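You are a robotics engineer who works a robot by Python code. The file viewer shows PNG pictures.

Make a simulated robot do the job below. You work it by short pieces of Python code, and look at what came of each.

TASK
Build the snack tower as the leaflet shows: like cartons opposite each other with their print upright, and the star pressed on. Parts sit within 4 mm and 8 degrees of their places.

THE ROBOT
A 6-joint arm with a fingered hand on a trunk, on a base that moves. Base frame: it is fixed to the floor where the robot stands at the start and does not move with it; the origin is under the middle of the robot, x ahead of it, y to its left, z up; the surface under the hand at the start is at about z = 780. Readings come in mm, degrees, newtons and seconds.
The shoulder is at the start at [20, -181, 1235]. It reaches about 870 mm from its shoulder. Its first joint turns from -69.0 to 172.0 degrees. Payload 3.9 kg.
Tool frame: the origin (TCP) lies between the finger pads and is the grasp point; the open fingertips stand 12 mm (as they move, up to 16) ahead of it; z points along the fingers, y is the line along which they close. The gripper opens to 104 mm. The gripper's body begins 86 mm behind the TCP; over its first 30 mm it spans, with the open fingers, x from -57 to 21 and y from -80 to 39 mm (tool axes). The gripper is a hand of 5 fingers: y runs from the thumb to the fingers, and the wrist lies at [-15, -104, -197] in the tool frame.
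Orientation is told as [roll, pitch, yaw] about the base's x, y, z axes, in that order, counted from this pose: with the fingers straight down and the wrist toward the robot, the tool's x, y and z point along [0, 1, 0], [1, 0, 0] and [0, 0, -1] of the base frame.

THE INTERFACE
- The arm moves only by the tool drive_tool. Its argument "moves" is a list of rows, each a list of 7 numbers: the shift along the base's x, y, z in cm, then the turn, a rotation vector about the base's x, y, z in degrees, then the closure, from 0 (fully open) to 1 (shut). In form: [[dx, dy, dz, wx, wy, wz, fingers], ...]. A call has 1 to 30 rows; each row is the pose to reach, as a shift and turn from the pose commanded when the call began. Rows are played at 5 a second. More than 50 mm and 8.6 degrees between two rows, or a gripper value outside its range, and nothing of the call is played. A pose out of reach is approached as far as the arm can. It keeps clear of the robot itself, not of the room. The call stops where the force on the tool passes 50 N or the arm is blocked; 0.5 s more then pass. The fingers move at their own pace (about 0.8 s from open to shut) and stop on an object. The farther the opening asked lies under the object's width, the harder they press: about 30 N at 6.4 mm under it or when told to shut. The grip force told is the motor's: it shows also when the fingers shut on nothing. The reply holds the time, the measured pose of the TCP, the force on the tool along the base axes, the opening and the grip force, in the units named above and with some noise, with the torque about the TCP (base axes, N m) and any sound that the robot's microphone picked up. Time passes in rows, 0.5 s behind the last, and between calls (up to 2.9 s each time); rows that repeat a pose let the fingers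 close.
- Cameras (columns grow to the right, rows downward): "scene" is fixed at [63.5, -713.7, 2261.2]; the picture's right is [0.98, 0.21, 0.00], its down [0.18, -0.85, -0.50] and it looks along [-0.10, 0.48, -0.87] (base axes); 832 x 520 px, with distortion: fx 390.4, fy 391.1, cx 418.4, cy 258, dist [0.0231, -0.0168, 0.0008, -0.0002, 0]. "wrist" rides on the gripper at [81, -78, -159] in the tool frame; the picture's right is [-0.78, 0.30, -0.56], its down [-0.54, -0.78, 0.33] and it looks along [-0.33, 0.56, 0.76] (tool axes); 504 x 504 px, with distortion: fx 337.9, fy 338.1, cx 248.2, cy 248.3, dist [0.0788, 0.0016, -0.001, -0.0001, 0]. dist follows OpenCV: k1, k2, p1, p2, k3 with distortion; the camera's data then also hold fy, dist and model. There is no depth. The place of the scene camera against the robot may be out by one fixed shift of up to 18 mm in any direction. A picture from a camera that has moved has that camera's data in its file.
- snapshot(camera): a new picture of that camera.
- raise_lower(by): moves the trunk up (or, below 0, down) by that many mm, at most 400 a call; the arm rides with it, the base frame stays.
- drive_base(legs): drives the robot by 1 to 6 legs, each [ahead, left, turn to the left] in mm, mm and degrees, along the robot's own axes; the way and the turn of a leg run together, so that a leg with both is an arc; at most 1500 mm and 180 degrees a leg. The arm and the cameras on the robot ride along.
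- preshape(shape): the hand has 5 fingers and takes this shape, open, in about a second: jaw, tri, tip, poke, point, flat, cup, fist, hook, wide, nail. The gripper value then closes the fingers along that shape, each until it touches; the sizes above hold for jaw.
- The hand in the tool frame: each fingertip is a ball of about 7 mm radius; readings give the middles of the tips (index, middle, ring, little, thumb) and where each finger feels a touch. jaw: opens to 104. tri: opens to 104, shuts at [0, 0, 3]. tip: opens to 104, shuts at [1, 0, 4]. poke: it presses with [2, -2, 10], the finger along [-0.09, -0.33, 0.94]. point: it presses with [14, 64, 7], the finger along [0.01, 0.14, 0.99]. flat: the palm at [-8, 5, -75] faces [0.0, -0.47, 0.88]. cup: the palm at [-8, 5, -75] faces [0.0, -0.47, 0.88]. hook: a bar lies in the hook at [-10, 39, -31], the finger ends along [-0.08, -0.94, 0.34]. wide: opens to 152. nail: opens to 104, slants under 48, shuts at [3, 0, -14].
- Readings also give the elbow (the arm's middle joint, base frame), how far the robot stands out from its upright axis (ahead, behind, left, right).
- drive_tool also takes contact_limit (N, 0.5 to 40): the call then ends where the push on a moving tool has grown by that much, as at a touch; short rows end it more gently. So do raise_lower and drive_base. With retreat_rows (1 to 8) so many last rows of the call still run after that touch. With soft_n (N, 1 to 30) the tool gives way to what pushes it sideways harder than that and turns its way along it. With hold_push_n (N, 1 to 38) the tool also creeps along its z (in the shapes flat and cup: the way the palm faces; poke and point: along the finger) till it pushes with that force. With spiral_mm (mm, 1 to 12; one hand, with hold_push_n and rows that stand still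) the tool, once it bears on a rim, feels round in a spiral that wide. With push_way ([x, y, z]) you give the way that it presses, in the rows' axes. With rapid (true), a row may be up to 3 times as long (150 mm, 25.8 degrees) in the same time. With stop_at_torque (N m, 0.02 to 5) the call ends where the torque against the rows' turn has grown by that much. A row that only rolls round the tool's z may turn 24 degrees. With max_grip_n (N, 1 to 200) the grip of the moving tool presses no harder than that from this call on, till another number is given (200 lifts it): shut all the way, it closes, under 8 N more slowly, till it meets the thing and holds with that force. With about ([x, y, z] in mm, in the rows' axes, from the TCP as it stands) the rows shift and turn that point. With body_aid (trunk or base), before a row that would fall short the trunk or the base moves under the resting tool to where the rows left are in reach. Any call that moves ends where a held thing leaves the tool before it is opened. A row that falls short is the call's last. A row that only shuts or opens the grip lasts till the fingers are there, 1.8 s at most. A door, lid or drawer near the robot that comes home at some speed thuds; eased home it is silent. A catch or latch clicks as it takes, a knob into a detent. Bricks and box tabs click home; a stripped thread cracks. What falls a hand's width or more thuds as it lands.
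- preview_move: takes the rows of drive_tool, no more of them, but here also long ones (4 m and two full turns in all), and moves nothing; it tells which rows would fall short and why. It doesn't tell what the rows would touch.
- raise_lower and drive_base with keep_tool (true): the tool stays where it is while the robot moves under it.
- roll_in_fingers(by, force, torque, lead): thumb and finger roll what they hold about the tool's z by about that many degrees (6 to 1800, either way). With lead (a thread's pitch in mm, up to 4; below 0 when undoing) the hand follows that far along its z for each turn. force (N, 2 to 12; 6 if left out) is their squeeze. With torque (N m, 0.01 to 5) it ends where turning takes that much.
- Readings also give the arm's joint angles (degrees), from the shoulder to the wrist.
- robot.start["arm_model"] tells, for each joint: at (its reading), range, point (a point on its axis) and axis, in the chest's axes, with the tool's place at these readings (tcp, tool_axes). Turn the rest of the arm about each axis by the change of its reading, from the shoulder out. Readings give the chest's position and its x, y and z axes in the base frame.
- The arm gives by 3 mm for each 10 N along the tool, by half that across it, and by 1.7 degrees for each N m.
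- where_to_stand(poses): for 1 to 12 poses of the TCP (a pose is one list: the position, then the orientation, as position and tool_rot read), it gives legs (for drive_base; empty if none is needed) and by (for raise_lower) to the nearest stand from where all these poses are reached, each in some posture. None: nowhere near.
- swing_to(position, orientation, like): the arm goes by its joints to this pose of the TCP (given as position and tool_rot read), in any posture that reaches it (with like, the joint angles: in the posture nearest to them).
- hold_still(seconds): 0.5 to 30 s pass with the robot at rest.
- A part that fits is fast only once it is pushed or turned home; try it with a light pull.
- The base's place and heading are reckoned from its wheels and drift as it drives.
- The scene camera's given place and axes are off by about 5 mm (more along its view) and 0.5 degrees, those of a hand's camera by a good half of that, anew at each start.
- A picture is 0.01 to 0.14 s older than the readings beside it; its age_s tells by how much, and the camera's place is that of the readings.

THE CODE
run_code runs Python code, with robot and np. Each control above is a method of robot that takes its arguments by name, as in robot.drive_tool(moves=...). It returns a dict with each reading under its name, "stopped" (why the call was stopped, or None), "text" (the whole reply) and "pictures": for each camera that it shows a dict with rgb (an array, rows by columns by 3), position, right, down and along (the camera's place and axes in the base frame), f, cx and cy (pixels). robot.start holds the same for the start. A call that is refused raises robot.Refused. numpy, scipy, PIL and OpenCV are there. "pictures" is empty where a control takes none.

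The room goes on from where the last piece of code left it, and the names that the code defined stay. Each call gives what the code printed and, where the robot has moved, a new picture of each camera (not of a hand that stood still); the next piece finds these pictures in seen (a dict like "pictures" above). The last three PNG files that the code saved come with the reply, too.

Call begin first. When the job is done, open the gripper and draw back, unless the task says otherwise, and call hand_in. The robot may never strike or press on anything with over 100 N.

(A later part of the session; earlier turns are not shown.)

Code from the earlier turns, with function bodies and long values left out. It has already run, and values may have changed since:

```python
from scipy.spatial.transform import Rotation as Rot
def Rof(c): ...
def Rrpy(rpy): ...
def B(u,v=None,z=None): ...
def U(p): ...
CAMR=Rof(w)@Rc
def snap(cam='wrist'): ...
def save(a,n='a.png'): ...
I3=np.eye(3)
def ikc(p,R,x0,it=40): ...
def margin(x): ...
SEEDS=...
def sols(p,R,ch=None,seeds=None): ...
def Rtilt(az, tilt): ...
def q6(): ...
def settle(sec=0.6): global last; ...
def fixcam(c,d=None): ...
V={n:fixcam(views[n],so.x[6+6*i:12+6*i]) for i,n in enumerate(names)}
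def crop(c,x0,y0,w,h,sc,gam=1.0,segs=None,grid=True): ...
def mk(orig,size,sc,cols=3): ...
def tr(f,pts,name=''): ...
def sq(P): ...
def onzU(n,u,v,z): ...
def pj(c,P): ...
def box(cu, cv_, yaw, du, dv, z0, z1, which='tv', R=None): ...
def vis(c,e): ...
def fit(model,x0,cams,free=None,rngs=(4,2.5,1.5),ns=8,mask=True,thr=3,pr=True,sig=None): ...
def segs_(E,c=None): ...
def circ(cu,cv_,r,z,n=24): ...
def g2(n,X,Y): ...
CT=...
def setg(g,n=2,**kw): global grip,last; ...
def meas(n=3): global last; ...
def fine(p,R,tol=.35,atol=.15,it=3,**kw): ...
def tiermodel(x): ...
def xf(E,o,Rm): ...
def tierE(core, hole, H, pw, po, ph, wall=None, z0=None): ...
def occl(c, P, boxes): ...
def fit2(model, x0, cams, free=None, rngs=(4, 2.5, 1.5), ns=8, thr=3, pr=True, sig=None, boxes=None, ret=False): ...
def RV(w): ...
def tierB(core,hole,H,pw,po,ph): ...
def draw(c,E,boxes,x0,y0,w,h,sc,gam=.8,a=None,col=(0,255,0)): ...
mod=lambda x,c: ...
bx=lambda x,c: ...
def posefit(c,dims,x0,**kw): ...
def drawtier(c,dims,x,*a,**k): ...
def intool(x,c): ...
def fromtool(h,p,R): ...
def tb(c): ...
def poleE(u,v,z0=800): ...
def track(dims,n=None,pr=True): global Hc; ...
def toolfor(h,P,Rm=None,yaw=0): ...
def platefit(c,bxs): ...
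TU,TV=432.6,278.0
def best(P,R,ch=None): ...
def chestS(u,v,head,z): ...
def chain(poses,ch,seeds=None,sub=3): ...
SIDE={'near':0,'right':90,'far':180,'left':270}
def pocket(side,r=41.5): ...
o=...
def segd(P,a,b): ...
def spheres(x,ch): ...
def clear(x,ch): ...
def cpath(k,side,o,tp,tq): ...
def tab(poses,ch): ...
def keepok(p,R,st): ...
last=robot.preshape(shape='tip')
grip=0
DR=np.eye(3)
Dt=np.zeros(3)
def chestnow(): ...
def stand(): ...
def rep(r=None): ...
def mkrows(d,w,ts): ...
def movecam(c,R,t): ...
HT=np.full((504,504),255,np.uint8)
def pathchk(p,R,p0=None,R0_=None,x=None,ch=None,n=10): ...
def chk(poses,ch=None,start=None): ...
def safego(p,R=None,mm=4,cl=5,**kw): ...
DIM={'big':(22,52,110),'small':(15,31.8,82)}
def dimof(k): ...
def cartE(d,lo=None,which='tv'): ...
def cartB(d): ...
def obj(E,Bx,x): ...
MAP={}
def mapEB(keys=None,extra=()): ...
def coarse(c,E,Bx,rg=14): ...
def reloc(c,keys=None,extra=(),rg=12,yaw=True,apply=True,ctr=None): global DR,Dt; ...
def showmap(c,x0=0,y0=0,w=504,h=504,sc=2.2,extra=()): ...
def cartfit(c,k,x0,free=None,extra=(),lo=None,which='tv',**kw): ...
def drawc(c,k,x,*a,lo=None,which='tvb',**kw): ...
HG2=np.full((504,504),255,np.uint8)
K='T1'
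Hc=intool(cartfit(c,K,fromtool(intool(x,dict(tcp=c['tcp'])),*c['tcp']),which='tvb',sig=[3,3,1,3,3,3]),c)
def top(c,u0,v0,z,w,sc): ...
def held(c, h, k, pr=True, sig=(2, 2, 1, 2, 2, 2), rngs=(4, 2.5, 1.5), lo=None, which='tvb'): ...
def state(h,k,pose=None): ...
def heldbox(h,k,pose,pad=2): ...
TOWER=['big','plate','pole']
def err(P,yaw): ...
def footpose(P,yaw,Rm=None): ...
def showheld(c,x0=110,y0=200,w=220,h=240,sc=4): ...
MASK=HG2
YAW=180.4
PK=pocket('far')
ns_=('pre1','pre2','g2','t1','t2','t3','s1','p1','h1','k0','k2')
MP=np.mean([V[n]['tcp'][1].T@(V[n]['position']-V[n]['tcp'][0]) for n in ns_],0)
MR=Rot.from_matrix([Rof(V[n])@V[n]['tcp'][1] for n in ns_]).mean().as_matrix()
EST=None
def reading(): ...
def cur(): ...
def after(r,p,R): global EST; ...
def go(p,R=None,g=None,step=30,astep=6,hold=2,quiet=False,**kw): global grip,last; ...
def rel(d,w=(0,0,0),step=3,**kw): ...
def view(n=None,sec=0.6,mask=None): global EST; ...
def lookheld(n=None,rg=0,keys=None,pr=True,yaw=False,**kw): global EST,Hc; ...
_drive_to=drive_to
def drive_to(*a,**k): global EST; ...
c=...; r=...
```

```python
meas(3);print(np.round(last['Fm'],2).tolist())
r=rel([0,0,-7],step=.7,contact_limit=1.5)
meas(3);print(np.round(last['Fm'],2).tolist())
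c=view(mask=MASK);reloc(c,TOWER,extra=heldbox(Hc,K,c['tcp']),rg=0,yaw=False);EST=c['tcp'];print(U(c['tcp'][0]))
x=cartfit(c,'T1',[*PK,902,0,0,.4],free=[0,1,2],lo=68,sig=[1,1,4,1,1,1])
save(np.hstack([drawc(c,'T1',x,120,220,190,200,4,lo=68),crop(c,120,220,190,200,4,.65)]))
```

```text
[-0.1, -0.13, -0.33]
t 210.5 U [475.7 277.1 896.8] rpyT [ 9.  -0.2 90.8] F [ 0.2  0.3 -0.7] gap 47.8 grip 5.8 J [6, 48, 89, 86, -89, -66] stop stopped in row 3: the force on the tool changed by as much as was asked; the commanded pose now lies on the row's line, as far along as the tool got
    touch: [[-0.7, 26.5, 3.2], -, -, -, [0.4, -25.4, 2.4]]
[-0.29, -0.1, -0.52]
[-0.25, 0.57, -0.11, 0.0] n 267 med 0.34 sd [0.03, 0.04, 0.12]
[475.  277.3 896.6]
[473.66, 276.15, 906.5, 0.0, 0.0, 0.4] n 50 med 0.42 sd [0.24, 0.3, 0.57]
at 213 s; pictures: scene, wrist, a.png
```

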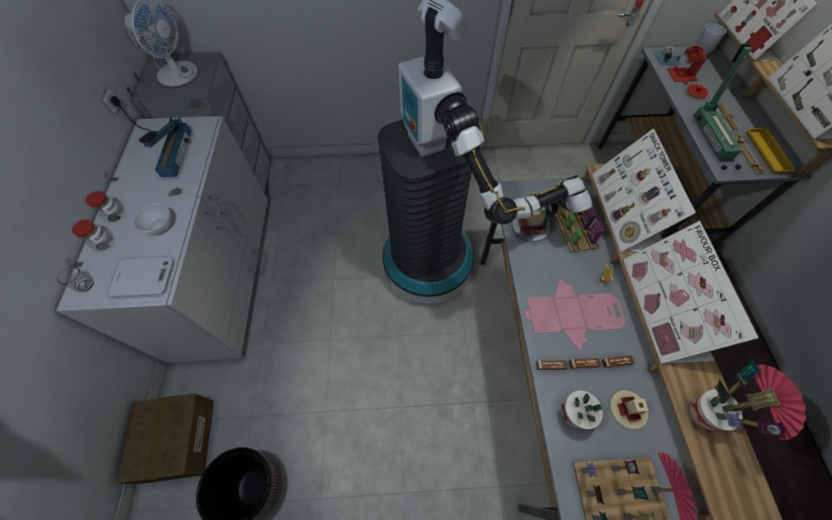

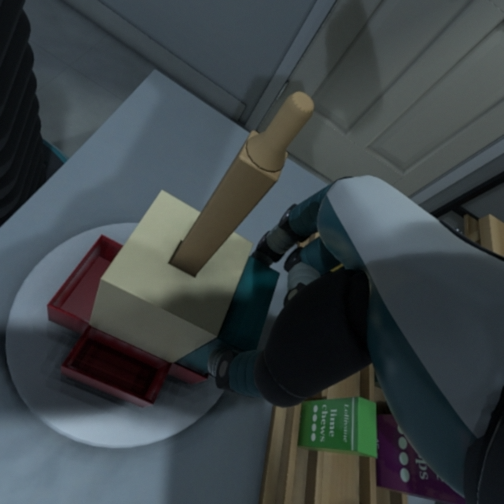

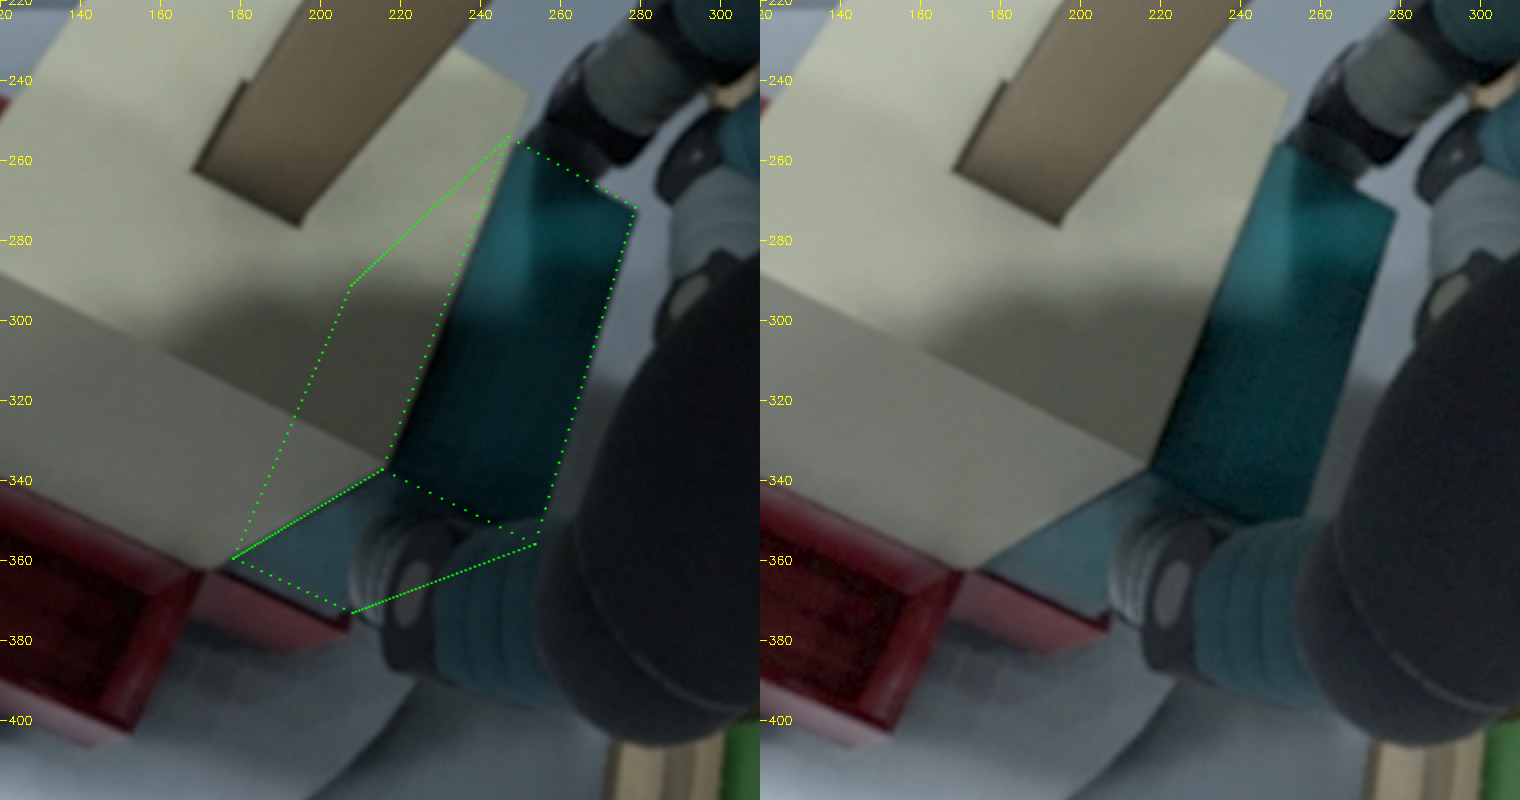

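```python
r=rel([0,0,-4],step=.7,contact_limit=2.5)
meas(2);print(np.round(last['Fm'],2).tolist(),U(reading()[0]))
setg(.36,6);rep()
rel([8,0,35],step=5,contact_limit=3)
safego(B(520,240,1000),Rtilt(170,10),step=20)
c=view('a1');reloc(c,TOWER,rg=0,yaw=False,extra=[(np.array([*PK,904]),I3,(-13,-28,-100),(13,28,2))])
x=cartfit(c,'T1',[*PK,904,0,0,.4],free=[0,1,2],lo=68,sig=[1,1,4,1,1,1])
save(np.hstack([drawc(c,'T1',x,0,150,200,220,3.8,lo=68),crop(c,0,150,200,220,3.8,.65)]))
```

```text
t 213.8 U [475.9 276.9 896.8] rpyT [ 9.  -0.1 90.8] F [ 0.6 -0.1  0.5] gap 47.8 grip 6.2 J [6, 48, 89, 86, -89, -66] stop stopped in row 3: the force on the tool changed by as much as was asked; the commanded pose now lies on the row's line, as far along as the tool got
    touch: [[-0.2, 26.2, 3.2], -, -, -, [-1.1, -25.7, 2.9]]
[0.16, -0.18, -0.1] [477.9 280.5 895.2]
t 216.8 U [474.7 277.  895.2] rpyT [ 9.  -0.2 90.8] F [-0.1 -0.   0.4] gap 67.0 grip 0.0 J [6, 48, 89, 86, -89, -66] stop None
t 219.0 U [482.6 276.3 930.5] rpyT [ 9.  -0.2 90.8] F [ 0.1 -0.2 -0.5] gap 67.0 grip 0.1 J [8, 52, 92, 89, -90, -62] stop None
t 220.5 U [ 520.8  239.9 1001.7] rpyT [10.  -0.2 80. ] F [ 0.4 -0.   0.3] gap 67.0 grip 0.0 J [13, 61, 88, 97, -89, -53] stop None
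[2.0, -0.56, 1.51, 0.0] n 294 med 0.47 sd [0.05, 0.08, 0.24]
[474.16, 279.72, 902.48, 0.0, 0.0, 0.4] n 86 med 0.17 sd [0.09, 0.27, 0.65]
at 221 s; pictures: scene, wrist, a.png
```

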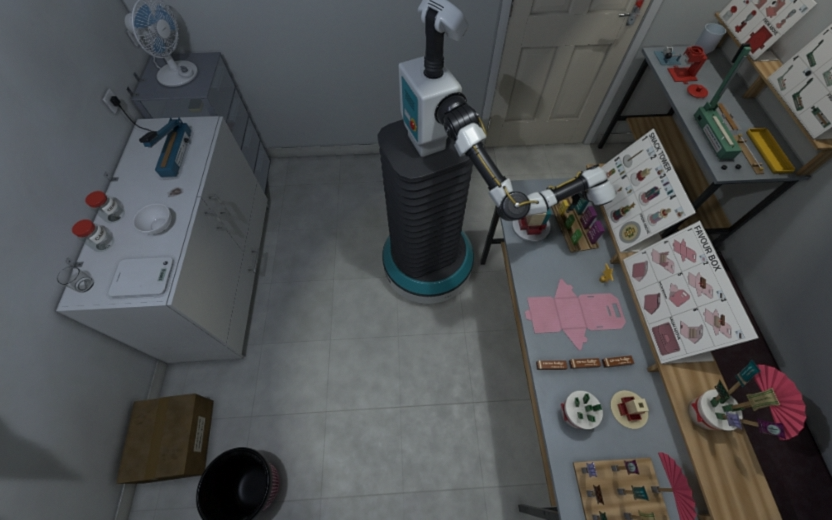

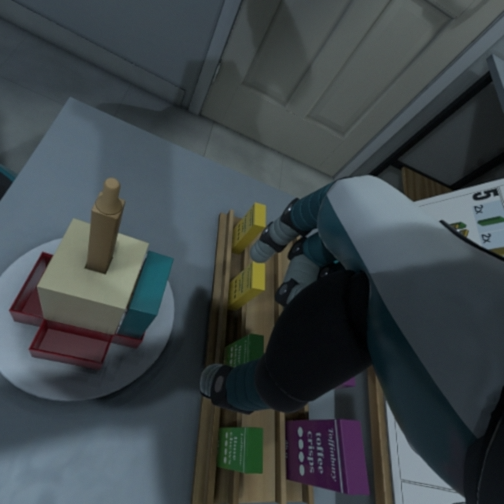

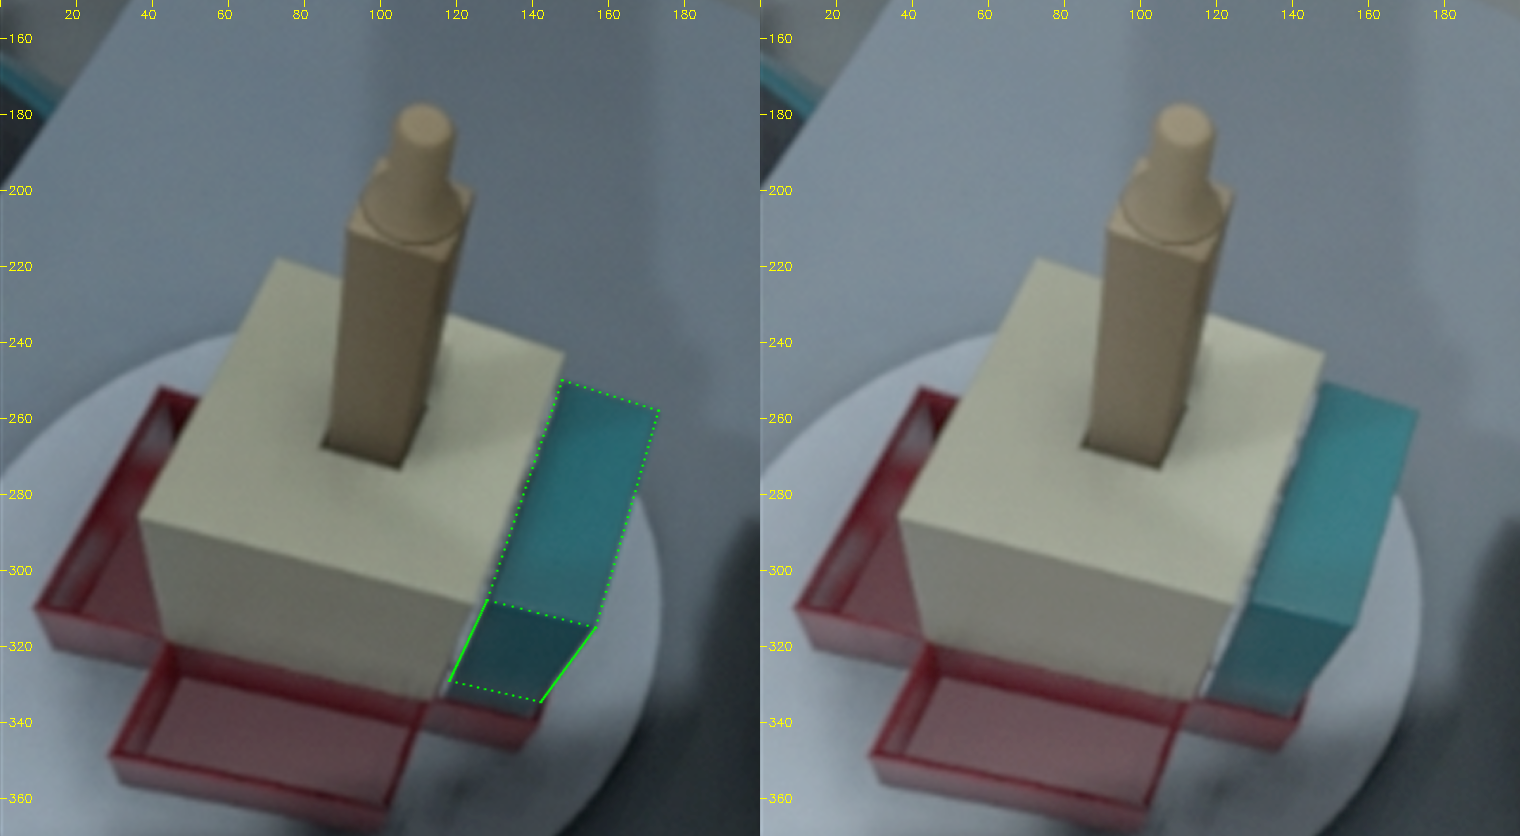

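```python
DIM['big']=(22,52,107)
def addcart(k,side,r,ztop,vis_len):
    d=dimof(k);MAP[k]=obj(cartE(d,vis_len),cartB(d),[*pocket(side,r),ztop,0,0,.4+SIDE[side]%180])
addcart('T1','far',41.5,903.2,68);TOWER=['big','plate','T1']
RACK=['T2','P1','P2','Y1','Y2','G1','G2']
def topz(k): return 895.5 if k[0] in 'TP' else 867.2
def pickpose(x,az,t,depth=7.5):
    R=Rtilt(az,t);tip=B(x[0],x[1],x[2]-depth-3.5)
    return tip-R@np.array([0,.7,3.5]),R
def hover(k,az,t,g,rg=6):
    global EST
    p,R=pickpose([*CT[k],topz(k)],az,t)
    safego(p+[0,0,45],R,step=15,g=g)
    c=view('h');reloc(c,RACK,rg=rg,yaw=False);EST=c['tcp']
    x=cartfit(c,k,[*CT[k],topz(k),0,0,6.6],free=[0,1,5],lo=dimof(k)[2]-25,sig=[1,1,1,1,1,.7])
    save(showmap(c,100,150,300,300,3));return x
p,R=pickpose([*CT['P1'],895.5],186.6,-25)
chk([(B(620,266,1010),R),(p+[0,0,45],R),(p,R),(p+[0,0,125],R),(B(520,380,1015),Rtilt(140,-25)),(B(432.6,350,980),Rtilt(90,-25)),(B(432.6,321,945),Rtilt(90,-25)),(B(432.6,321,897),Rtilt(90,-25))])
safego(B(620,266,1010),R,g=.39)
xc=hover('P1',186.6,-25,.39)
```

```text
-> [ 620.  266. 1010.] margin 26 clear [91.0, 182.0, 245.0] [19, 53, 86, 84, -77, -86]
  -> [669.7 264.9 932.7] margin 35 clear [94.0, 100.0, 173.0] [35, 39, 56, 71, -80, -105]
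  -> [669.7 264.9 887.7] margin 36 clear [75.0, 74.0, 128.0] [39, 36, 44, 69, -76, -115]
  -> [ 669.7  264.9 1012.7] margin 29 clear [79.0, 83.0, 141.0] [35, 44, 68, 74, -86, -94]
  -> [ 520.  380. 1015.] margin 18 clear [67.0, 151.0, 193.0] [4, 20, 126, 15, -85, -25]
  -> [432.6 350.  980. ] margin 15 clear [44.0, 257.0, 170.0] [-2, -8, 124, -39, -88, 0]
  -> [432.6 321.  945. ] margin 16 clear [11.0, 261.0, 169.0] [-8, 0, 122, -32, -84, 7]
  -> [432.6 321.  897. ] margin 23 clear [11.0, 244.0, 138.0] [-11, 0, 115, -33, -76, 13]
t 223.0 U [ 618.   268.1 1009.5] rpyT [-24.8  -0.1  96.6] F [0.7 0.1 0.2] gap 63.3 grip 0.1 J [18, 54, 88, 85, -76, -84] stop None
t 225.2 U [668.3 264.6 931. ] rpyT [-24.7  -0.1  96.6] F [ 0.2 -0.1 -0.4] gap 63.3 grip 0.1 J [34, 40, 59, 72, -80, -104] stop None
[-2.09, 1.85, -3.43, 0.0] n 296 med 0.33 sd [0.04, 0.05, 0.08]
[671.15, 266.18, 895.5, 0.0, 0.0, 7.18] n 98 med 0.4 sd [0.11, 0.08, 0.25]
at 226 s; pictures: scene, wrist, a.png
```

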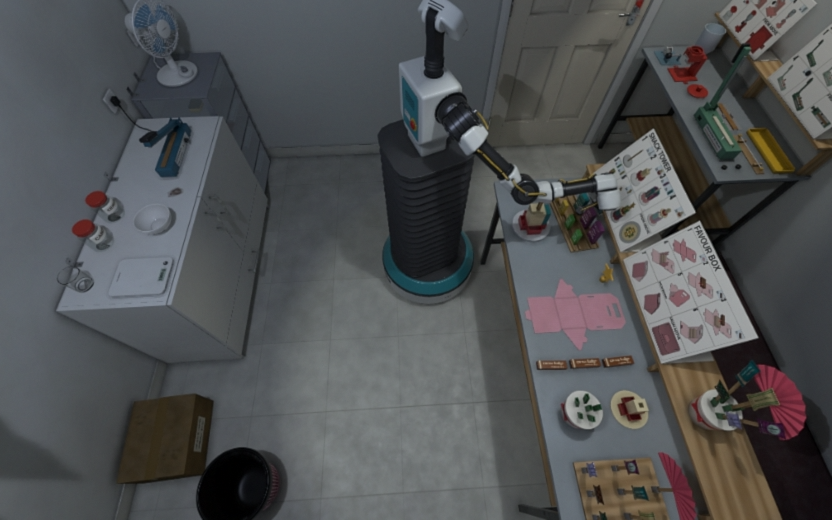

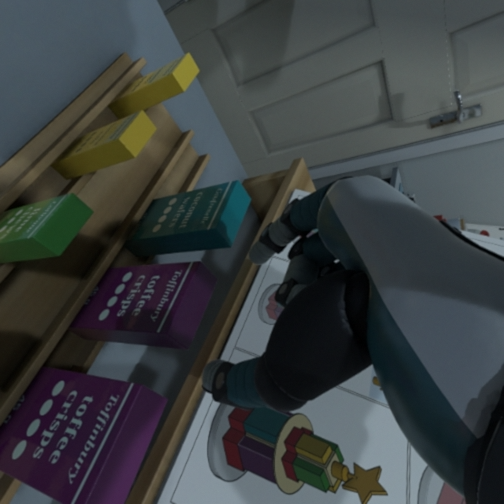

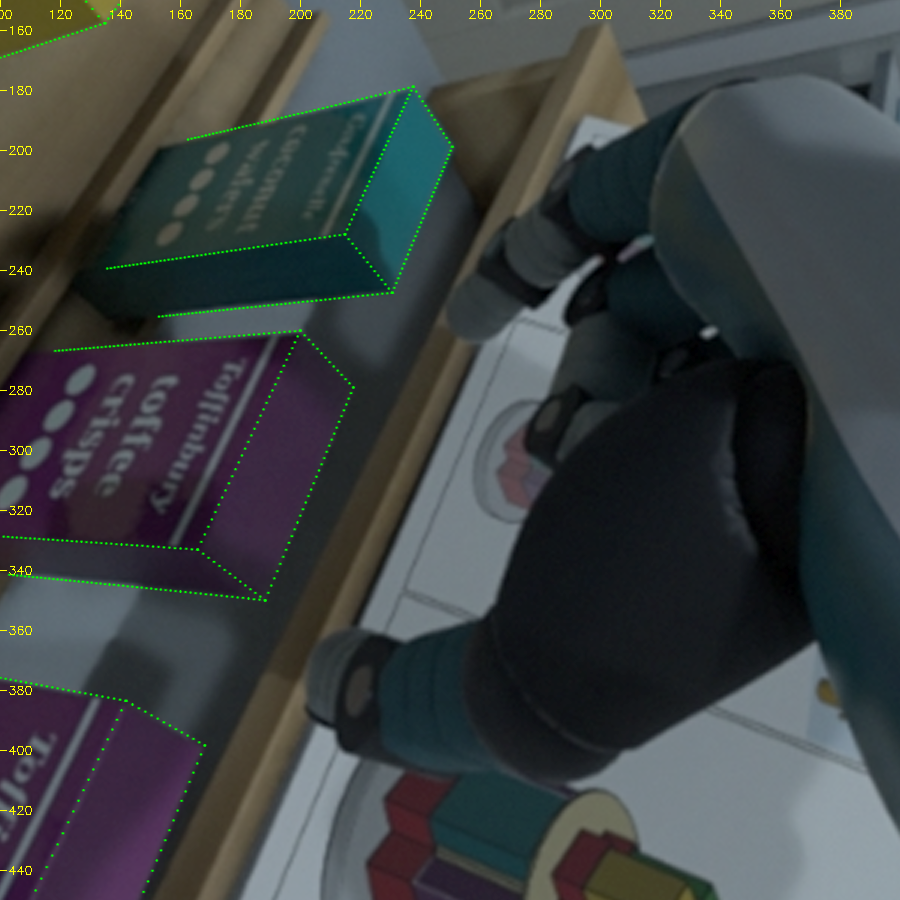

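```python
def grab(k,xc,az,t,force=6,depth=7.5,mask=None):
    global Hc,K,MASK,EST
    p,R=pickpose(xc,az,t,depth)
    r=safego(p,R,step=5,contact_limit=2.5,quiet=True);assert not r['stopped']
    c0=view('k0');reloc(c0,RACK,rg=0,yaw=False);EST=c0['tcp']
    x0=cartfit(c0,k,xc,free=[0,1,5],lo=dimof(k)[2]-25,sig=[1,1,1,1,1,.7])
    p,R=pickpose(x0,az,t,depth);e=U(p-cur()[0]);print('residual',e)
    if np.linalg.norm(e)>.9: go(p,R,quiet=True,contact_limit=2.5)
    setg(1.0,7,max_grip_n=force);rep()
    assert last['touch'][0] and last['touch'][4]
    K=k;MASK=mask;Hc=intool(x0,dict(tcp=cur()));del MAP[k];RACK.remove(k)
    r=rel([0,0,28],step=4,contact_limit=3,quiet=True);assert not r['stopped']
    c=view('k1',mask=MASK);Hc=held(c,Hc,K,sig=(1,1,.7,1,1,1));print('in tool',Hc[0])
    save(showheld(c,50,220,250,200,3));return c
c=grab('P1',xc,186.8,-25,mask=HG2)
p,R=cur();safego(p+[0,0,100],R,step=20)
```

```text
[-0.89, -0.87, 0.6, 0.0] n 250 med 0.33 sd [0.04, 0.04, 0.06]
[672.06, 266.58, 895.5, 0.0, 0.0, 6.77] n 47 med 0.34 sd [0.14, 0.13, 0.31]
residual [1.8 0.5 0.1]
t 232.8 U [672.1 266.3 887.4] rpyT [-24.7   0.1  97. ] F [ 0.1  0.  -0. ] gap 47.5 grip 6.4 J [37, 36, 47, 70, -77, -113] stop None
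    touch: [[-0.4, 24.9, 4.0], -, -, -, [1.4, -27.0, 3.3]]
[-0.01, -1.3, -0.79, -0.19, 0.12, -0.19] n 109 med 0.33 sd [0.34, 0.27, 0.24, 0.13, 0.13, 0.24]
in tool [-4.2 -0.6 -5.8]
t 237.0 U [ 671.7  265.6 1013.4] rpyT [-24.7   0.1  97. ] F [-0.1 -0.   0.3] gap 47.5 grip 6.3 J [34, 44, 71, 75, -86, -93] stop None
    touch: [[0.3, 25.1, 4.9], -, -, -, [0.0, -27.1, 3.2]]
at 237 s; pictures: scene, wrist, a.png
```

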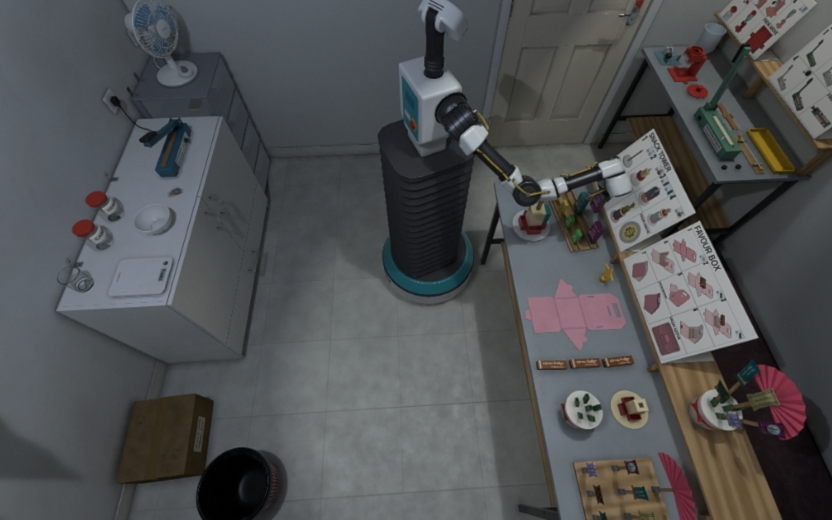

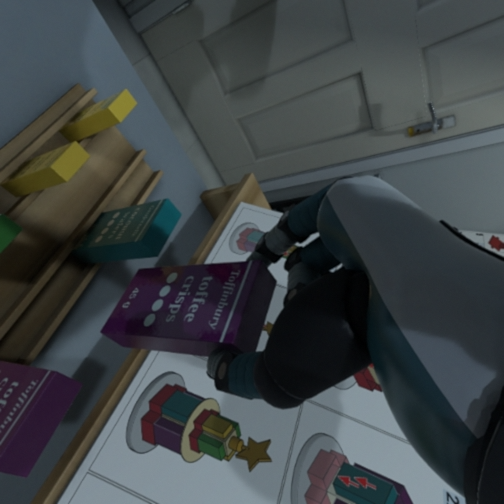

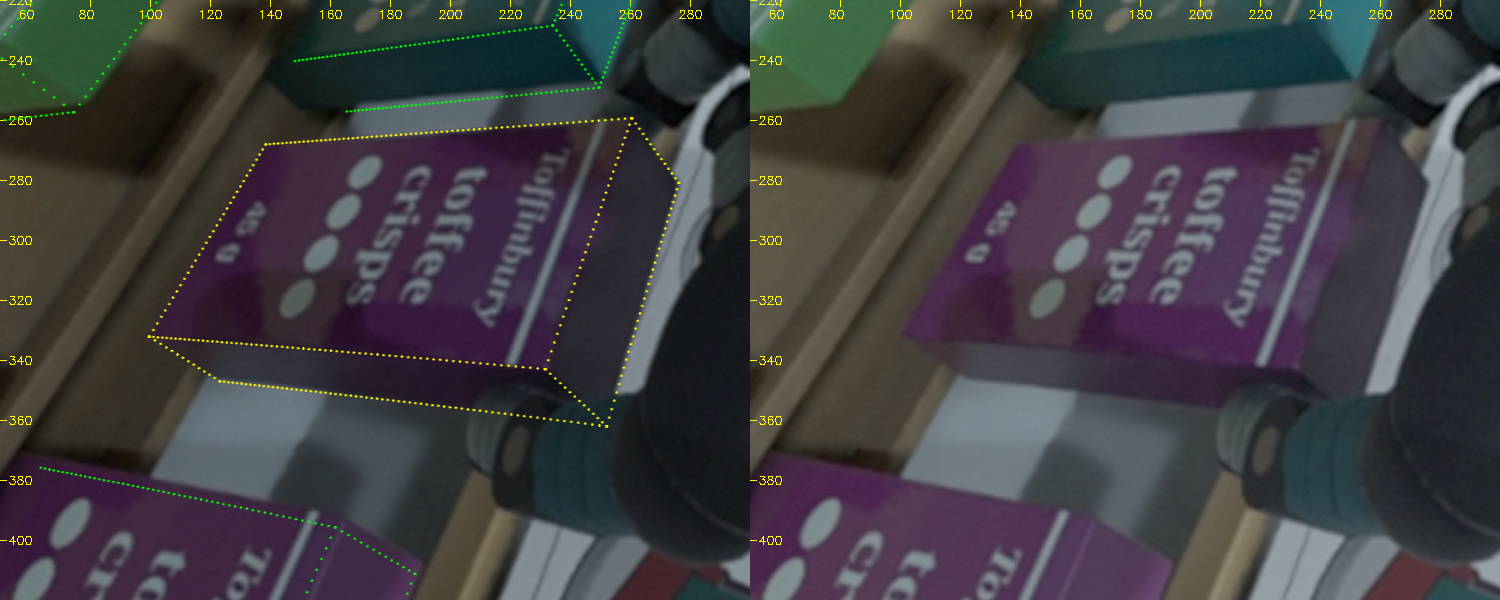

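```python
safego(B(520,390,1015),Rtilt(140,-25))
YAW=-89.6;PK=pocket('left')
safego(*footpose([PK[0],PK[1]+50,880],YAW),step=20)
c=lookheld('q',rg=5,yaw=True);err([*PK,880],YAW)
o,Rm,_=state(Hc,K,c['tcp'])
f=lambda x:(o+x[:3],RV(x[3:6])@Rm)
xx=fit2(lambda x,c:xf(cartE(x[6:],None,'tvb'),*f(x)),[0,0,0,0,0,0,22,52,107],[c],free=[0,1,2,3,4,5,6,8],ns=20)
save(showheld(c,40,220,260,240,2.9))
```

```text
t 239.4 U [ 520.2  388.5 1016.4] rpyT [-24.8   0.1  50.4] F [ 0.  -0.4 -0.4] gap 47.5 grip 5.6 J [5, 17, 127, 13, -87, -28] stop None
    touch: [[0.3, 24.8, 4.5], -, -, -, [-0.7, -26.9, 3.4]]
t 241.6 U [480.7 380.3 997.6] rpyT [-24.9   0.2  27.2] F [-0.2  0.8 -0.3] gap 47.5 grip 6.4 J [2, -1, 127, -17, -87, -20] stop None
    touch: [[-0.4, 25.0, 4.2], -, -, -, [-0.1, -26.8, 3.6]]
    out of reach, approached as far as the arm can: row 5 (row 5: the arm would meet the robot's body; short by 9.0 mm and 4.0 degrees)
Traceback (most recent call last):
  File "code49", line 4, in <module>
    safego(*footpose([PK[0],PK[1]+50,880],YAW),step=20)
    ~~~~~~^^^^^^^^^^^^^^^^^^^^^^^^^^^^^^^^^^^^^^^^^^^^^
  File "code36", line 58, in safego
    e=np.linalg.norm(cur()[0]-p);assert e<7,('off by',e)
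                                        ^^^
AssertionError: ('off by', np.float64(51.536374006651975))
at 242 s; pictures: scene, wrist
```

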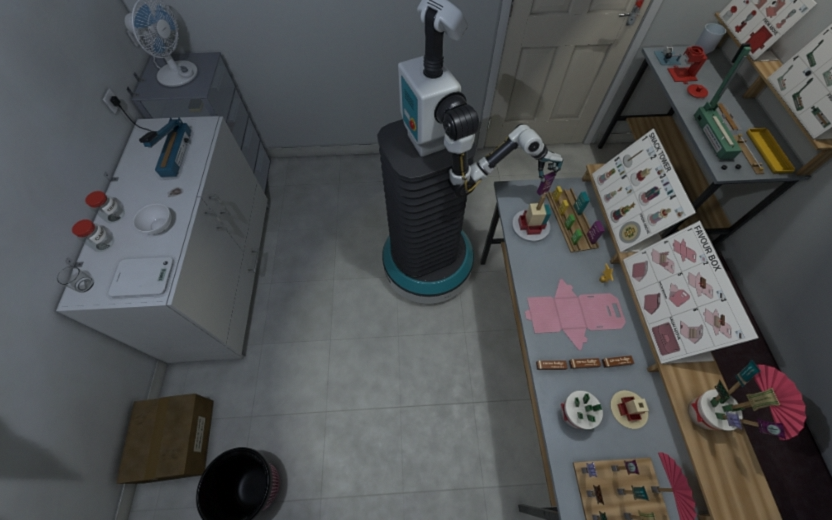

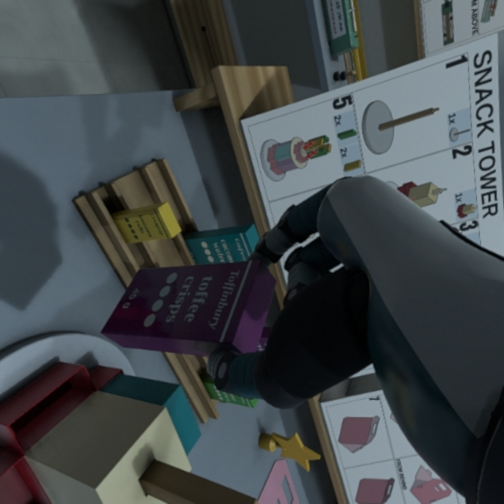

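```python
for st in [(-60,612,0),(-60,700,0),(-60,740,5),(-20,740,0),(-100,700,10)]:
    ch=chestS(*st,1336);print(st)
    for nm,P,R in [('now',U(cur()[0]),cur()[1]),('left',(432.6,370,980),Rtilt(90,-25)),('left',(432.6,321,897),Rtilt(90,-25)),('near',(391,278,897),Rtilt(180,-25)),('right',(432.6,236,897),Rtilt(90,10))]:
        o=[a for a in sols(B(*P),R,ch,SEEDS+[q6()]) if a[1][4]<0 and abs(a[1][3])<120]
        print('   ',nm,*[(round(a[0]),np.round(a[1]).astype(int).tolist()) for a in o[:1]])
```

```text
(-60, 612, 0)
    now (18, [20, -5, 105, -6, -81, -37])
    left (10, [14, -13, 104, -32, -78, -15])
    left (20, [9, -3, 95, -24, -66, -7])
    near (39, [6, 39, 95, 77, -76, -96])
    right (51, [8, 32, 93, 41, -63, 4])
(-60, 700, 0)
    now (36, [19, 13, 104, 11, -79, -33])
    left (28, [14, 5, 106, -15, -81, -11])
    left (35, [9, 12, 94, -10, -65, -5])
    near (37, [11, 47, 80, 87, -78, -109])
    right (56, [13, 41, 79, 55, -59, -7])
(-60, 740, 5)
    now (38, [11, 31, 106, 22, -73, -22])
    left (35, [7, 22, 109, -3, -80, 0])
    left (49, [2, 26, 95, -1, -63, 4])
    near (41, [6, 57, 73, 99, -74, -116])
    right (64, [6, 53, 75, 68, -51, -10])
(-20, 740, 0)
    now (33, [10, 25, 111, 20, -77, -27])
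    left (31, [6, 16, 113, -6, -82, -6])
    left (44, [1, 22, 100, -2, -64, -1])
    near (40, [4, 55, 79, 97, -75, -114])
    right (62, [5, 50, 81, 66, -53, -9])
(-100, 700, 10)
    now (41, [14, 29, 103, 18, -74, -20])
    left (33, [10, 20, 105, -7, -82, 3])
    left (48, [5, 25, 92, -5, -64, 8])
    near (47, [2, 58, 76, 100, -68, -111])
    right (66, [3, 53, 77, 64, -49, -1])
at 242 s; pictures: none, as the robot has not moved
```

```python
QS=(-70,730,5)
def drive_to(u,v,h,keep=True):
    global last,EST
    su,sv,sh=stand();turnfirst=v<sv
    d=Rot.from_euler('z',-(h if turnfirst else sh),degrees=True).apply([u-su,v-sv,0])
    legs=[[float(d[0]),float(d[1]),0],[0,0,float(h-sh)]][::-1 if turnfirst else 1]
    if keep:
        p,R=cur();x=q6();mm=99;cl=np.full(3,999.);mid=(su,sv,h) if turnfirst else (u,v,sh)
        for a,b in (((su,sv,sh),mid),(mid,(u,v,h))):
            for t in np.linspace(0,1,6)[1:]:
                ch=chestS(*(np.array(a)*(1-t)+np.array(b)*t),last['chest position'][2]);x,e,_=ikc(ch[1].T@(p-ch[0]),ch[1].T@R,x);mm=min(mm,margin(x) if e<.5 else -99);cl=np.minimum(cl,clear(x,ch))
        print('keep margin',round(mm),cl,x);assert mm>5 and cl.min()>15
    legs=[l for l in legs if abs(l[0])+abs(l[1])>2 or abs(l[2])>.5]
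    if legs: last=robot.drive_base(legs=legs,keep_tool=keep)
    EST=None;rep();print('stand',np.round(stand(),1))
drive_to(*QS)
c=lookheld('q0',rg=14,yaw=True);err([*PK,880],YAW)
save(showmap(c,extra=heldbox(Hc,K,c['tcp'])))
```

```text
keep margin -99 [ 73.  257.7 184.6] [ 13.8  27.8 104.6  20.1 -74.4 -24.1]
Traceback (most recent call last):
  File "code51", line 17, in <module>
    drive_to(*QS)
    ~~~~~~~~^^^^^
  File "code51", line 13, in drive_to
    print('keep margin',round(mm),cl,x);assert mm>5 and cl.min()>15
                                               ^^^^^^^^^^^^^^^^^^^^
AssertionError
at 242 s; pictures: none, as the robot has not moved
```

```python
p,R=cur();x=q6();su,sv,sh=stand();print(stand(),x)
for a,b in (((su,sv,sh),(-70,730,sh)),((-70,730,sh),QS)):
    for t in np.linspace(0,1,6):
        st=np.array(a)*(1-t)+np.array(b)*t
        ch=chestS(*st,last['chest position'][2]);x,e,_=ikc(ch[1].T@(p-ch[0]),ch[1].T@R,x,100);print(st,x,round(e,2))
```

```text
(np.float64(-6.719047475235335), np.float64(509.7422840566792), np.float64(21.4507432171986)) [  1.8  -1.1 126.7 -16.9 -87.3 -20.2]
[ -6.7 509.7  21.5] [  1.2   0.8 126.6 -15.3 -87.2 -18.8] 0.0
[-19.4 553.8  21.5] [ -2.4  16.8 127.4  -3.4 -86.1  -8.4] 0.0
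[-32.  597.8  21.5] [ -8.4  34.8 126.8   7.9 -79.6   4.4] 0.0
[-44.7 641.9  21.5] [-18.6  56.5 124.4  16.4 -66.3  21.2] 0.01
[-57.3 685.9  21.5] [-29.7  74.  120.4  21.6 -50.8  34.4] 40.69
[-70.  730.   21.5] [-26.8  73.  116.8  33.7 -47.8  21.9] 90.33
[-70.  730.   21.5] [-26.8  73.  116.8  33.7 -47.8  21.9] 90.33
[-70.  730.   18.2] [-26.3  75.9 113.1  25.8 -45.   28.6] 7.27
[-70.  730.   14.9] [ -7.9  55.3 111.9  27.9 -59.9   3.5] 0.0
[-70.  730.   11.6] [  1.7  43.9 109.7  25.9 -67.1  -8.6] 0.0
[-70.  730.    8.3] [  8.5  35.2 107.2  23.1 -71.6 -17.2] 0.0
[-70. 730.   5.] [ 13.8  27.8 104.6  20.1 -74.4 -24.1] 0.03
at 242 s; pictures: none, as the robot has not moved
```

```python
def drive_to(u,v,h,keep=True):
    global last,EST
    su,sv,sh=stand();th=np.radians(h-sh)+1e-9
    d=Rot.from_euler('z',-sh,degrees=True).apply([u-su,v-sv,0])[:2]
    Vm=np.array([[np.sin(th),-(1-np.cos(th))],[1-np.cos(th),np.sin(th)]])/th;d=np.linalg.solve(Vm,d)
    if keep:
        p,R=cur();x=q6();mm=99;cl=np.full(3,999.)
        for t in np.linspace(0,1,11)[1:]:
            ch=chestS(*(np.array((su,sv,sh))*(1-t)+np.array((u,v,h))*t),last['chest position'][2]);x,e,_=ikc(ch[1].T@(p-ch[0]),ch[1].T@R,x);mm=min(mm,margin(x) if e<.5 else -99);cl=np.minimum(cl,clear(x,ch))
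        print('keep margin',round(mm),cl,x);assert mm>5 and cl.min()>15
    last=robot.drive_base(legs=[[float(d[0]),float(d[1]),float(h-sh)]],keep_tool=keep)
    EST=None;rep();print('stand',np.round(stand(),1))
drive_to(*QS)
c=lookheld('q0',rg=14,yaw=True);err([*PK,880],YAW)
save(showmap(c,extra=heldbox(Hc,K,c['tcp'])))
```

```text
keep margin 18 [ 73.  260.4 173.6] [ 13.8  27.8 104.6  20.1 -74.4 -24.1]
t 247.1 U [482.5 377.3 997. ] rpyT [-24.8   0.4  27.3] F [0.8 0.8 0.5] gap 47.5 grip 5.3 J [14, 27, 105, 19, -76, -24] stop None
    touch: [[-0.3, 25.2, 3.6], -, -, -, [0.2, -26.4, 2.7]]
stand [-68.4 725.4   5. ]
[2.23, 2.49, 2.49, -1.1] n 160 med 0.21 sd [0.11, 0.15, 0.2, 0.1]
[-0.21, -0.23, 0.39, -0.08, 0.06, -0.6] n 106 med 0.24 sd [0.45, 0.22, 0.27, 0.1, 0.19, 0.23]
foot [477.8 375.3 895.8] err [45.19, 55.77, 15.84] rot err [0.09, 0.62, 27.15] in tool [-4.4 -0.9 -6.1]
at 248 s; pictures: scene, wrist, a.png
```

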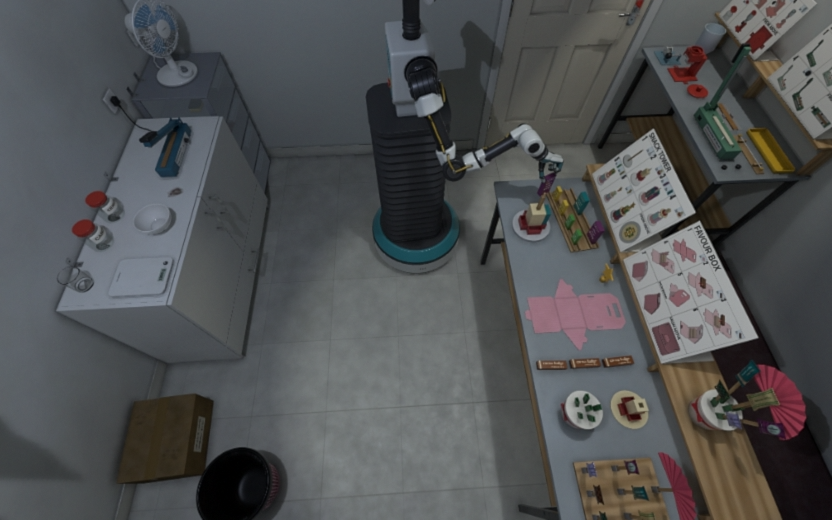

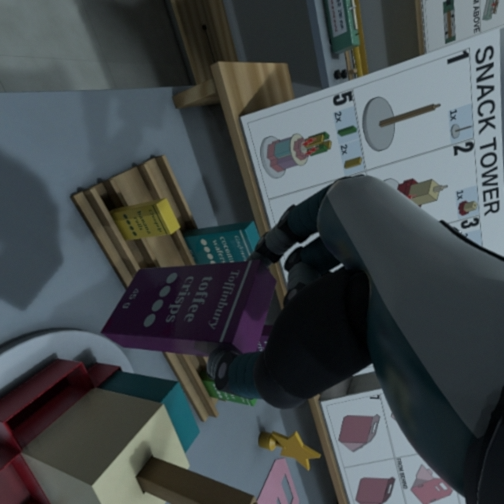

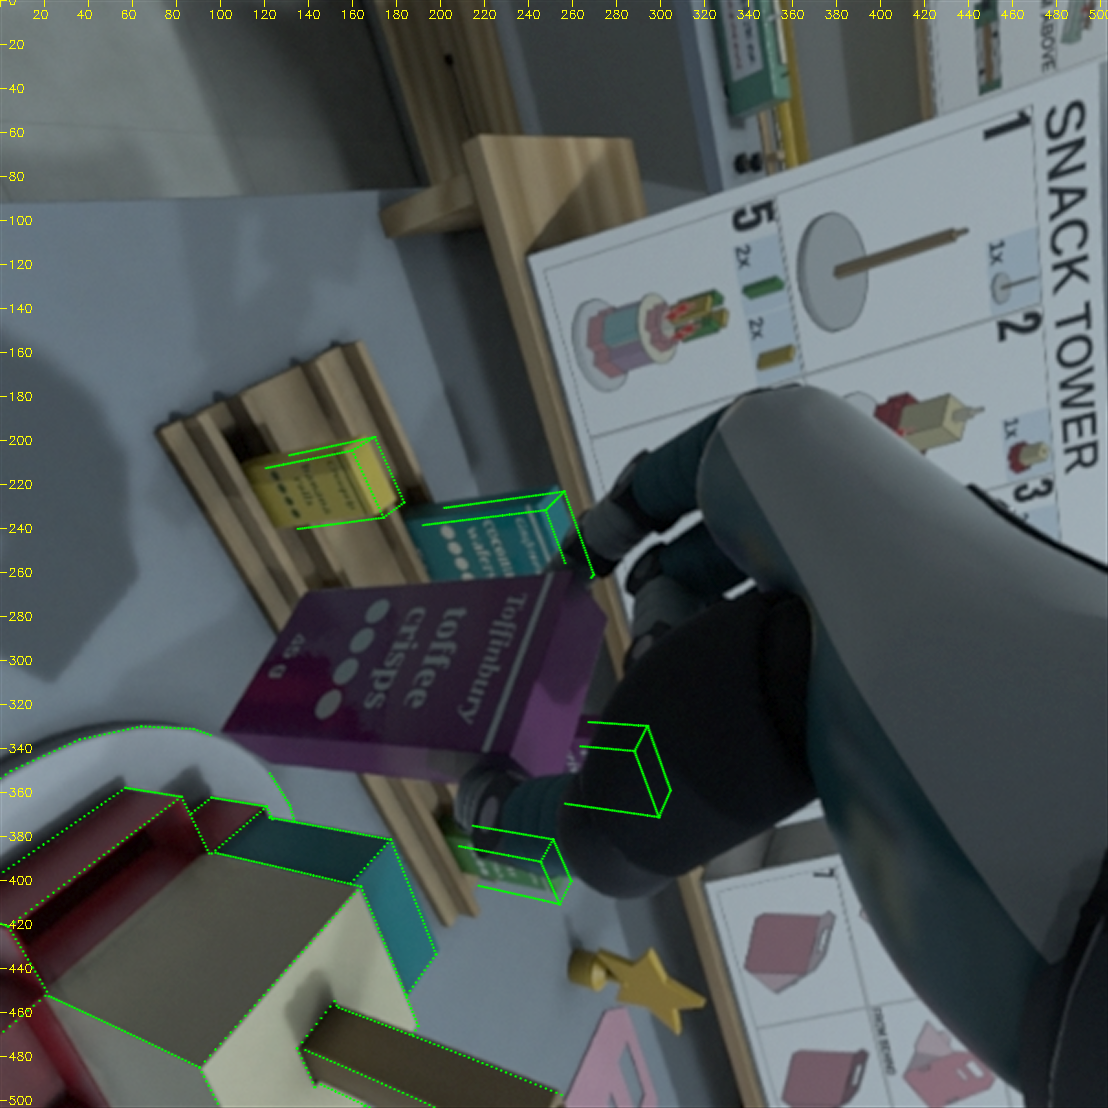

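```python
def outw(side): a=np.radians(SIDE[side]);return -np.array([np.cos(a),np.sin(a)])
def approach(side,rim,r,stage0=(35,40)):
    global PK
    PK=pocket(side,r);o=outw(side)
    safego(*footpose([*(PK+o*stage0[0]),rim+stage0[1]],YAW),step=15,quiet=True)
    c=lookheld('q1',rg=3,yaw=True);err([*PK,rim],YAW)
    safego(*footpose([*(PK+o*5),rim+10],YAW),step=5,contact_limit=2.5,quiet=True);assert not last['stopped']
    c=lookheld('q2',yaw=True);err([*PK,rim],YAW)
    safego(*footpose([*PK,rim+4],YAW),step=2,contact_limit=2.5,quiet=True);assert not last['stopped']
    c=lookheld('q3',yaw=True);e,w=err([*PK,rim],YAW)
    return c,e
c,e=approach('left',831.8,41.5)
save(showheld(c,50,240,240,220,3.2))
```

```text
[0.98, -1.54, -1.09, 0.67] n 234 med 0.28 sd [0.05, 0.11, 0.2, 0.1]
[0.92, -1.0, -0.96, 0.25, 0.43, 0.42] n 111 med 0.19 sd [0.34, 0.5, 0.27, 0.22, 0.17, 0.21]
foot [432.5 354.6 872.6] err [-0.13, 35.14, 40.8] rot err [0.39, 0.56, -0.15] in tool [-4.9  0.  -4.8]
[0.95, 1.18, -0.48, -0.09] n 257 med 0.33 sd [0.04, 0.09, 0.15, 0.09]
[-0.23, -0.05, 0.21, 0.53, -0.06, 0.23] n 105 med 0.17 sd [0.27, 0.33, 0.23, 0.15, 0.13, 0.21]
foot [431.8 325.3 842.4] err [-0.85, 5.79, 10.56] rot err [0.52, 0.1, 0.21] in tool [-5.1 -0.2 -5. ]
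[0.09, -0.51, -0.52, -0.02] n 260 med 0.29 sd [0.04, 0.09, 0.15, 0.08]
[-0.2, 0.42, 0.21, 0.25, -0.04, 0.3] n 99 med 0.16 sd [0.24, 0.32, 0.21, 0.14, 0.12, 0.22]
foot [433.1 320.8 835.7] err [0.54, 1.35, 3.95] rot err [0.29, -0.54, 0.49] in tool [-4.8 -0.4 -5.4]
at 255 s; pictures: scene, wrist, a.png
```

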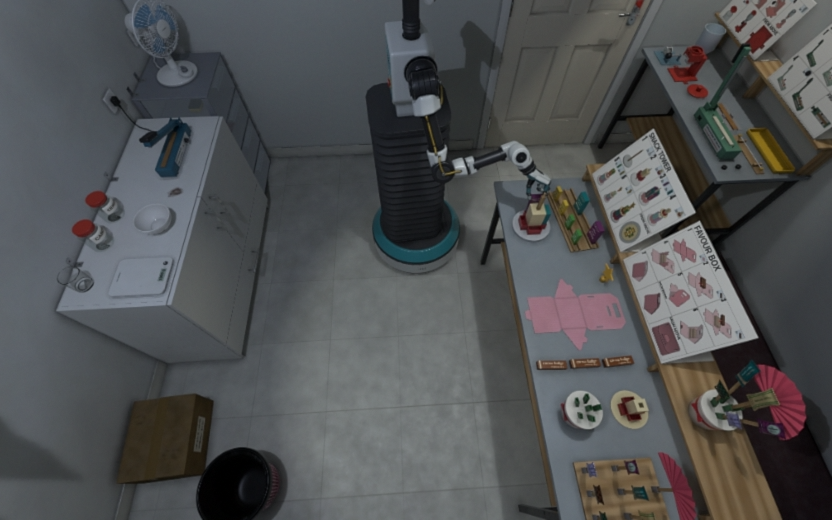

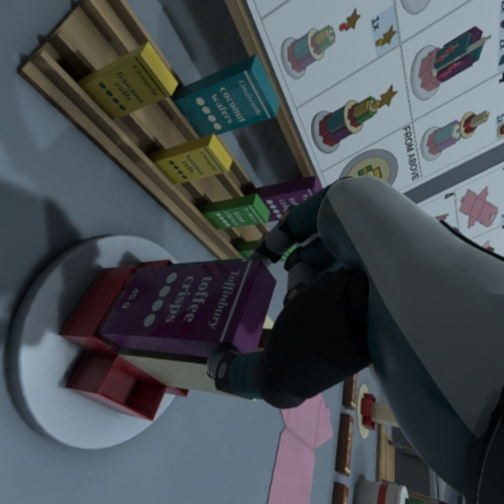

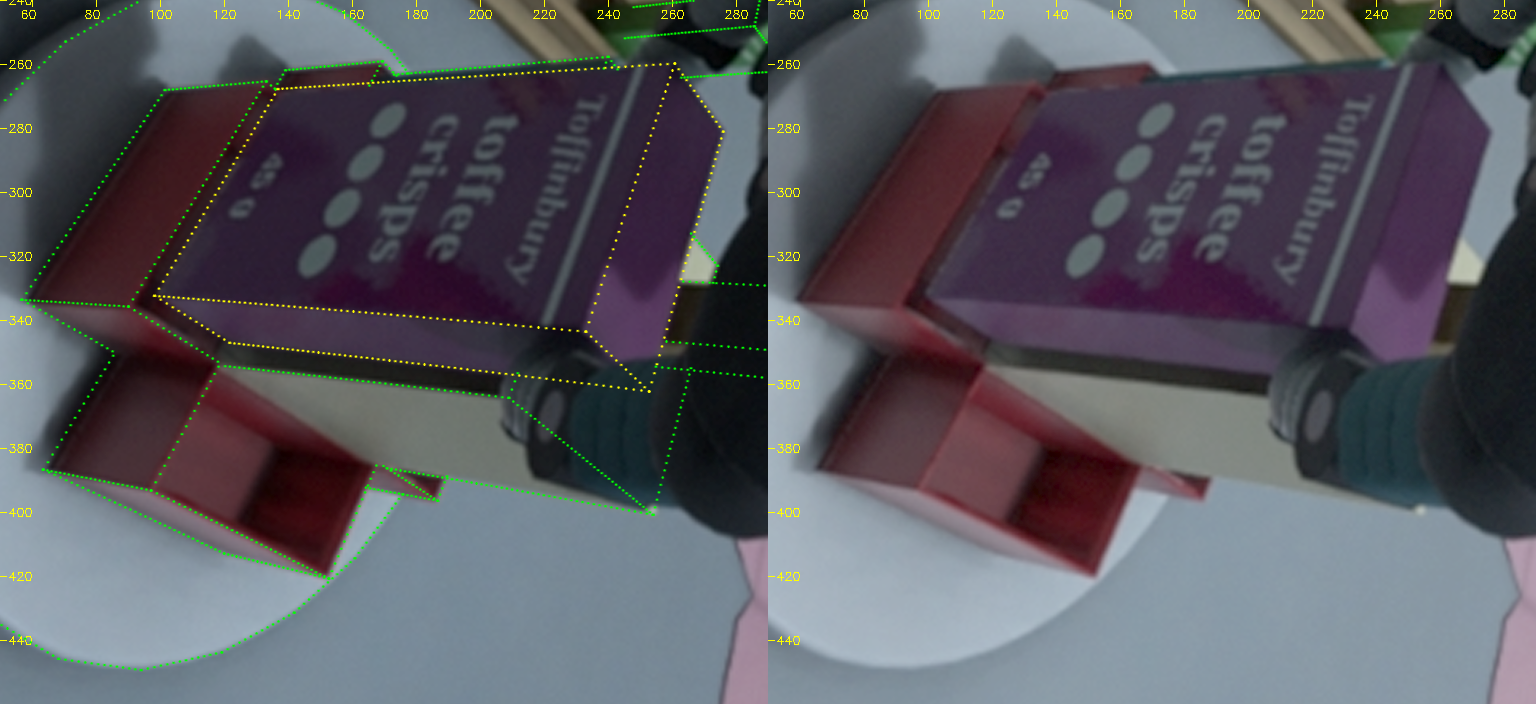

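```python
for n in ('k1','q0','q1','q2','q3'):
    cc=V[n];o,Rm,_=state(Hc,K,cc['tcp']);f=lambda x:(o+x[:3],RV(x[3:6])@Rm)
    xx=fit2(lambda x,c:xf(cartE(x[6:],None,'tvb'),*f(x)),[0,0,0,0,0,0,22,52,105],[cc],free=[0,1,2,3,4,5,6,8],ns=24,rngs=(2.5,1.5,1.5))
    print('    in tool',cc['tcp'][1].T@(B(f(xx)[0])-cc['tcp'][0]))
cc=V['q0'];o,Rm,_=state(Hc,K,cc['tcp']);xx=fit2(lambda x,c:xf(cartE(x[6:],None,'tvb'),*f(x)),[0,0,0,0,0,0,22,52,105],[cc],free=[0,1,2,3,4,5,6,8],ns=24,rngs=(2.5,1.5,1.5))
save(np.vstack([draw(cc,xf(cartE(xx[6:],None,'tvb'),*f(xx)),None,90,250,200,120,6),crop(cc,90,250,200,120,6,.6)]))
```

```text
[-1.13, -0.58, 0.3, 1.2, -1.9, -0.31, 21.45, 52.0, 110.04] n 175 med 0.17 sd [0.29, 0.24, 0.22, 0.14, 0.19, 0.17, 0.16, 0.58]
    in tool [-3.8 -0.9 -6.2]
[-0.41, 0.28, 0.32, -1.17, -1.27, -0.65, 21.68, 52.0, 109.17] n 173 med 0.27 sd [0.36, 0.22, 0.25, 0.14, 0.2, 0.19, 0.18, 0.64]
    in tool [-4.5 -0.6 -5.9]
[-0.28, 0.57, 0.25, -0.76, -0.17, -0.75, 20.99, 52.0, 106.87] n 179 med 0.15 sd [0.2, 0.28, 0.19, 0.17, 0.12, 0.17, 0.13, 0.49]
    in tool [-4.4 -0.7 -5.8]
[-0.37, 0.62, 0.34, -0.58, -0.16, -0.87, 21.2, 52.0, 106.86] n 173 med 0.17 sd [0.26, 0.37, 0.23, 0.19, 0.13, 0.21, 0.17, 0.56]
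    in tool [-4.4 -0.8 -6. ]
[-0.56, 1.57, 0.93, 1.47, 0.68, 0.65, 22.7, 52.0, 101.52] n 166 med 0.14 sd [0.21, 0.32, 0.2, 0.22, 0.12, 0.18, 0.18, 0.53]
    in tool [-3.8 -0.9 -6.9]
[-0.41, 0.28, 0.32, -1.17, -1.27, -0.65, 21.68, 52.0, 109.17] n 173 med 0.27 sd [0.36, 0.22, 0.25, 0.14, 0.2, 0.19, 0.18, 0.64]
at 255 s; pictures: a.png
```

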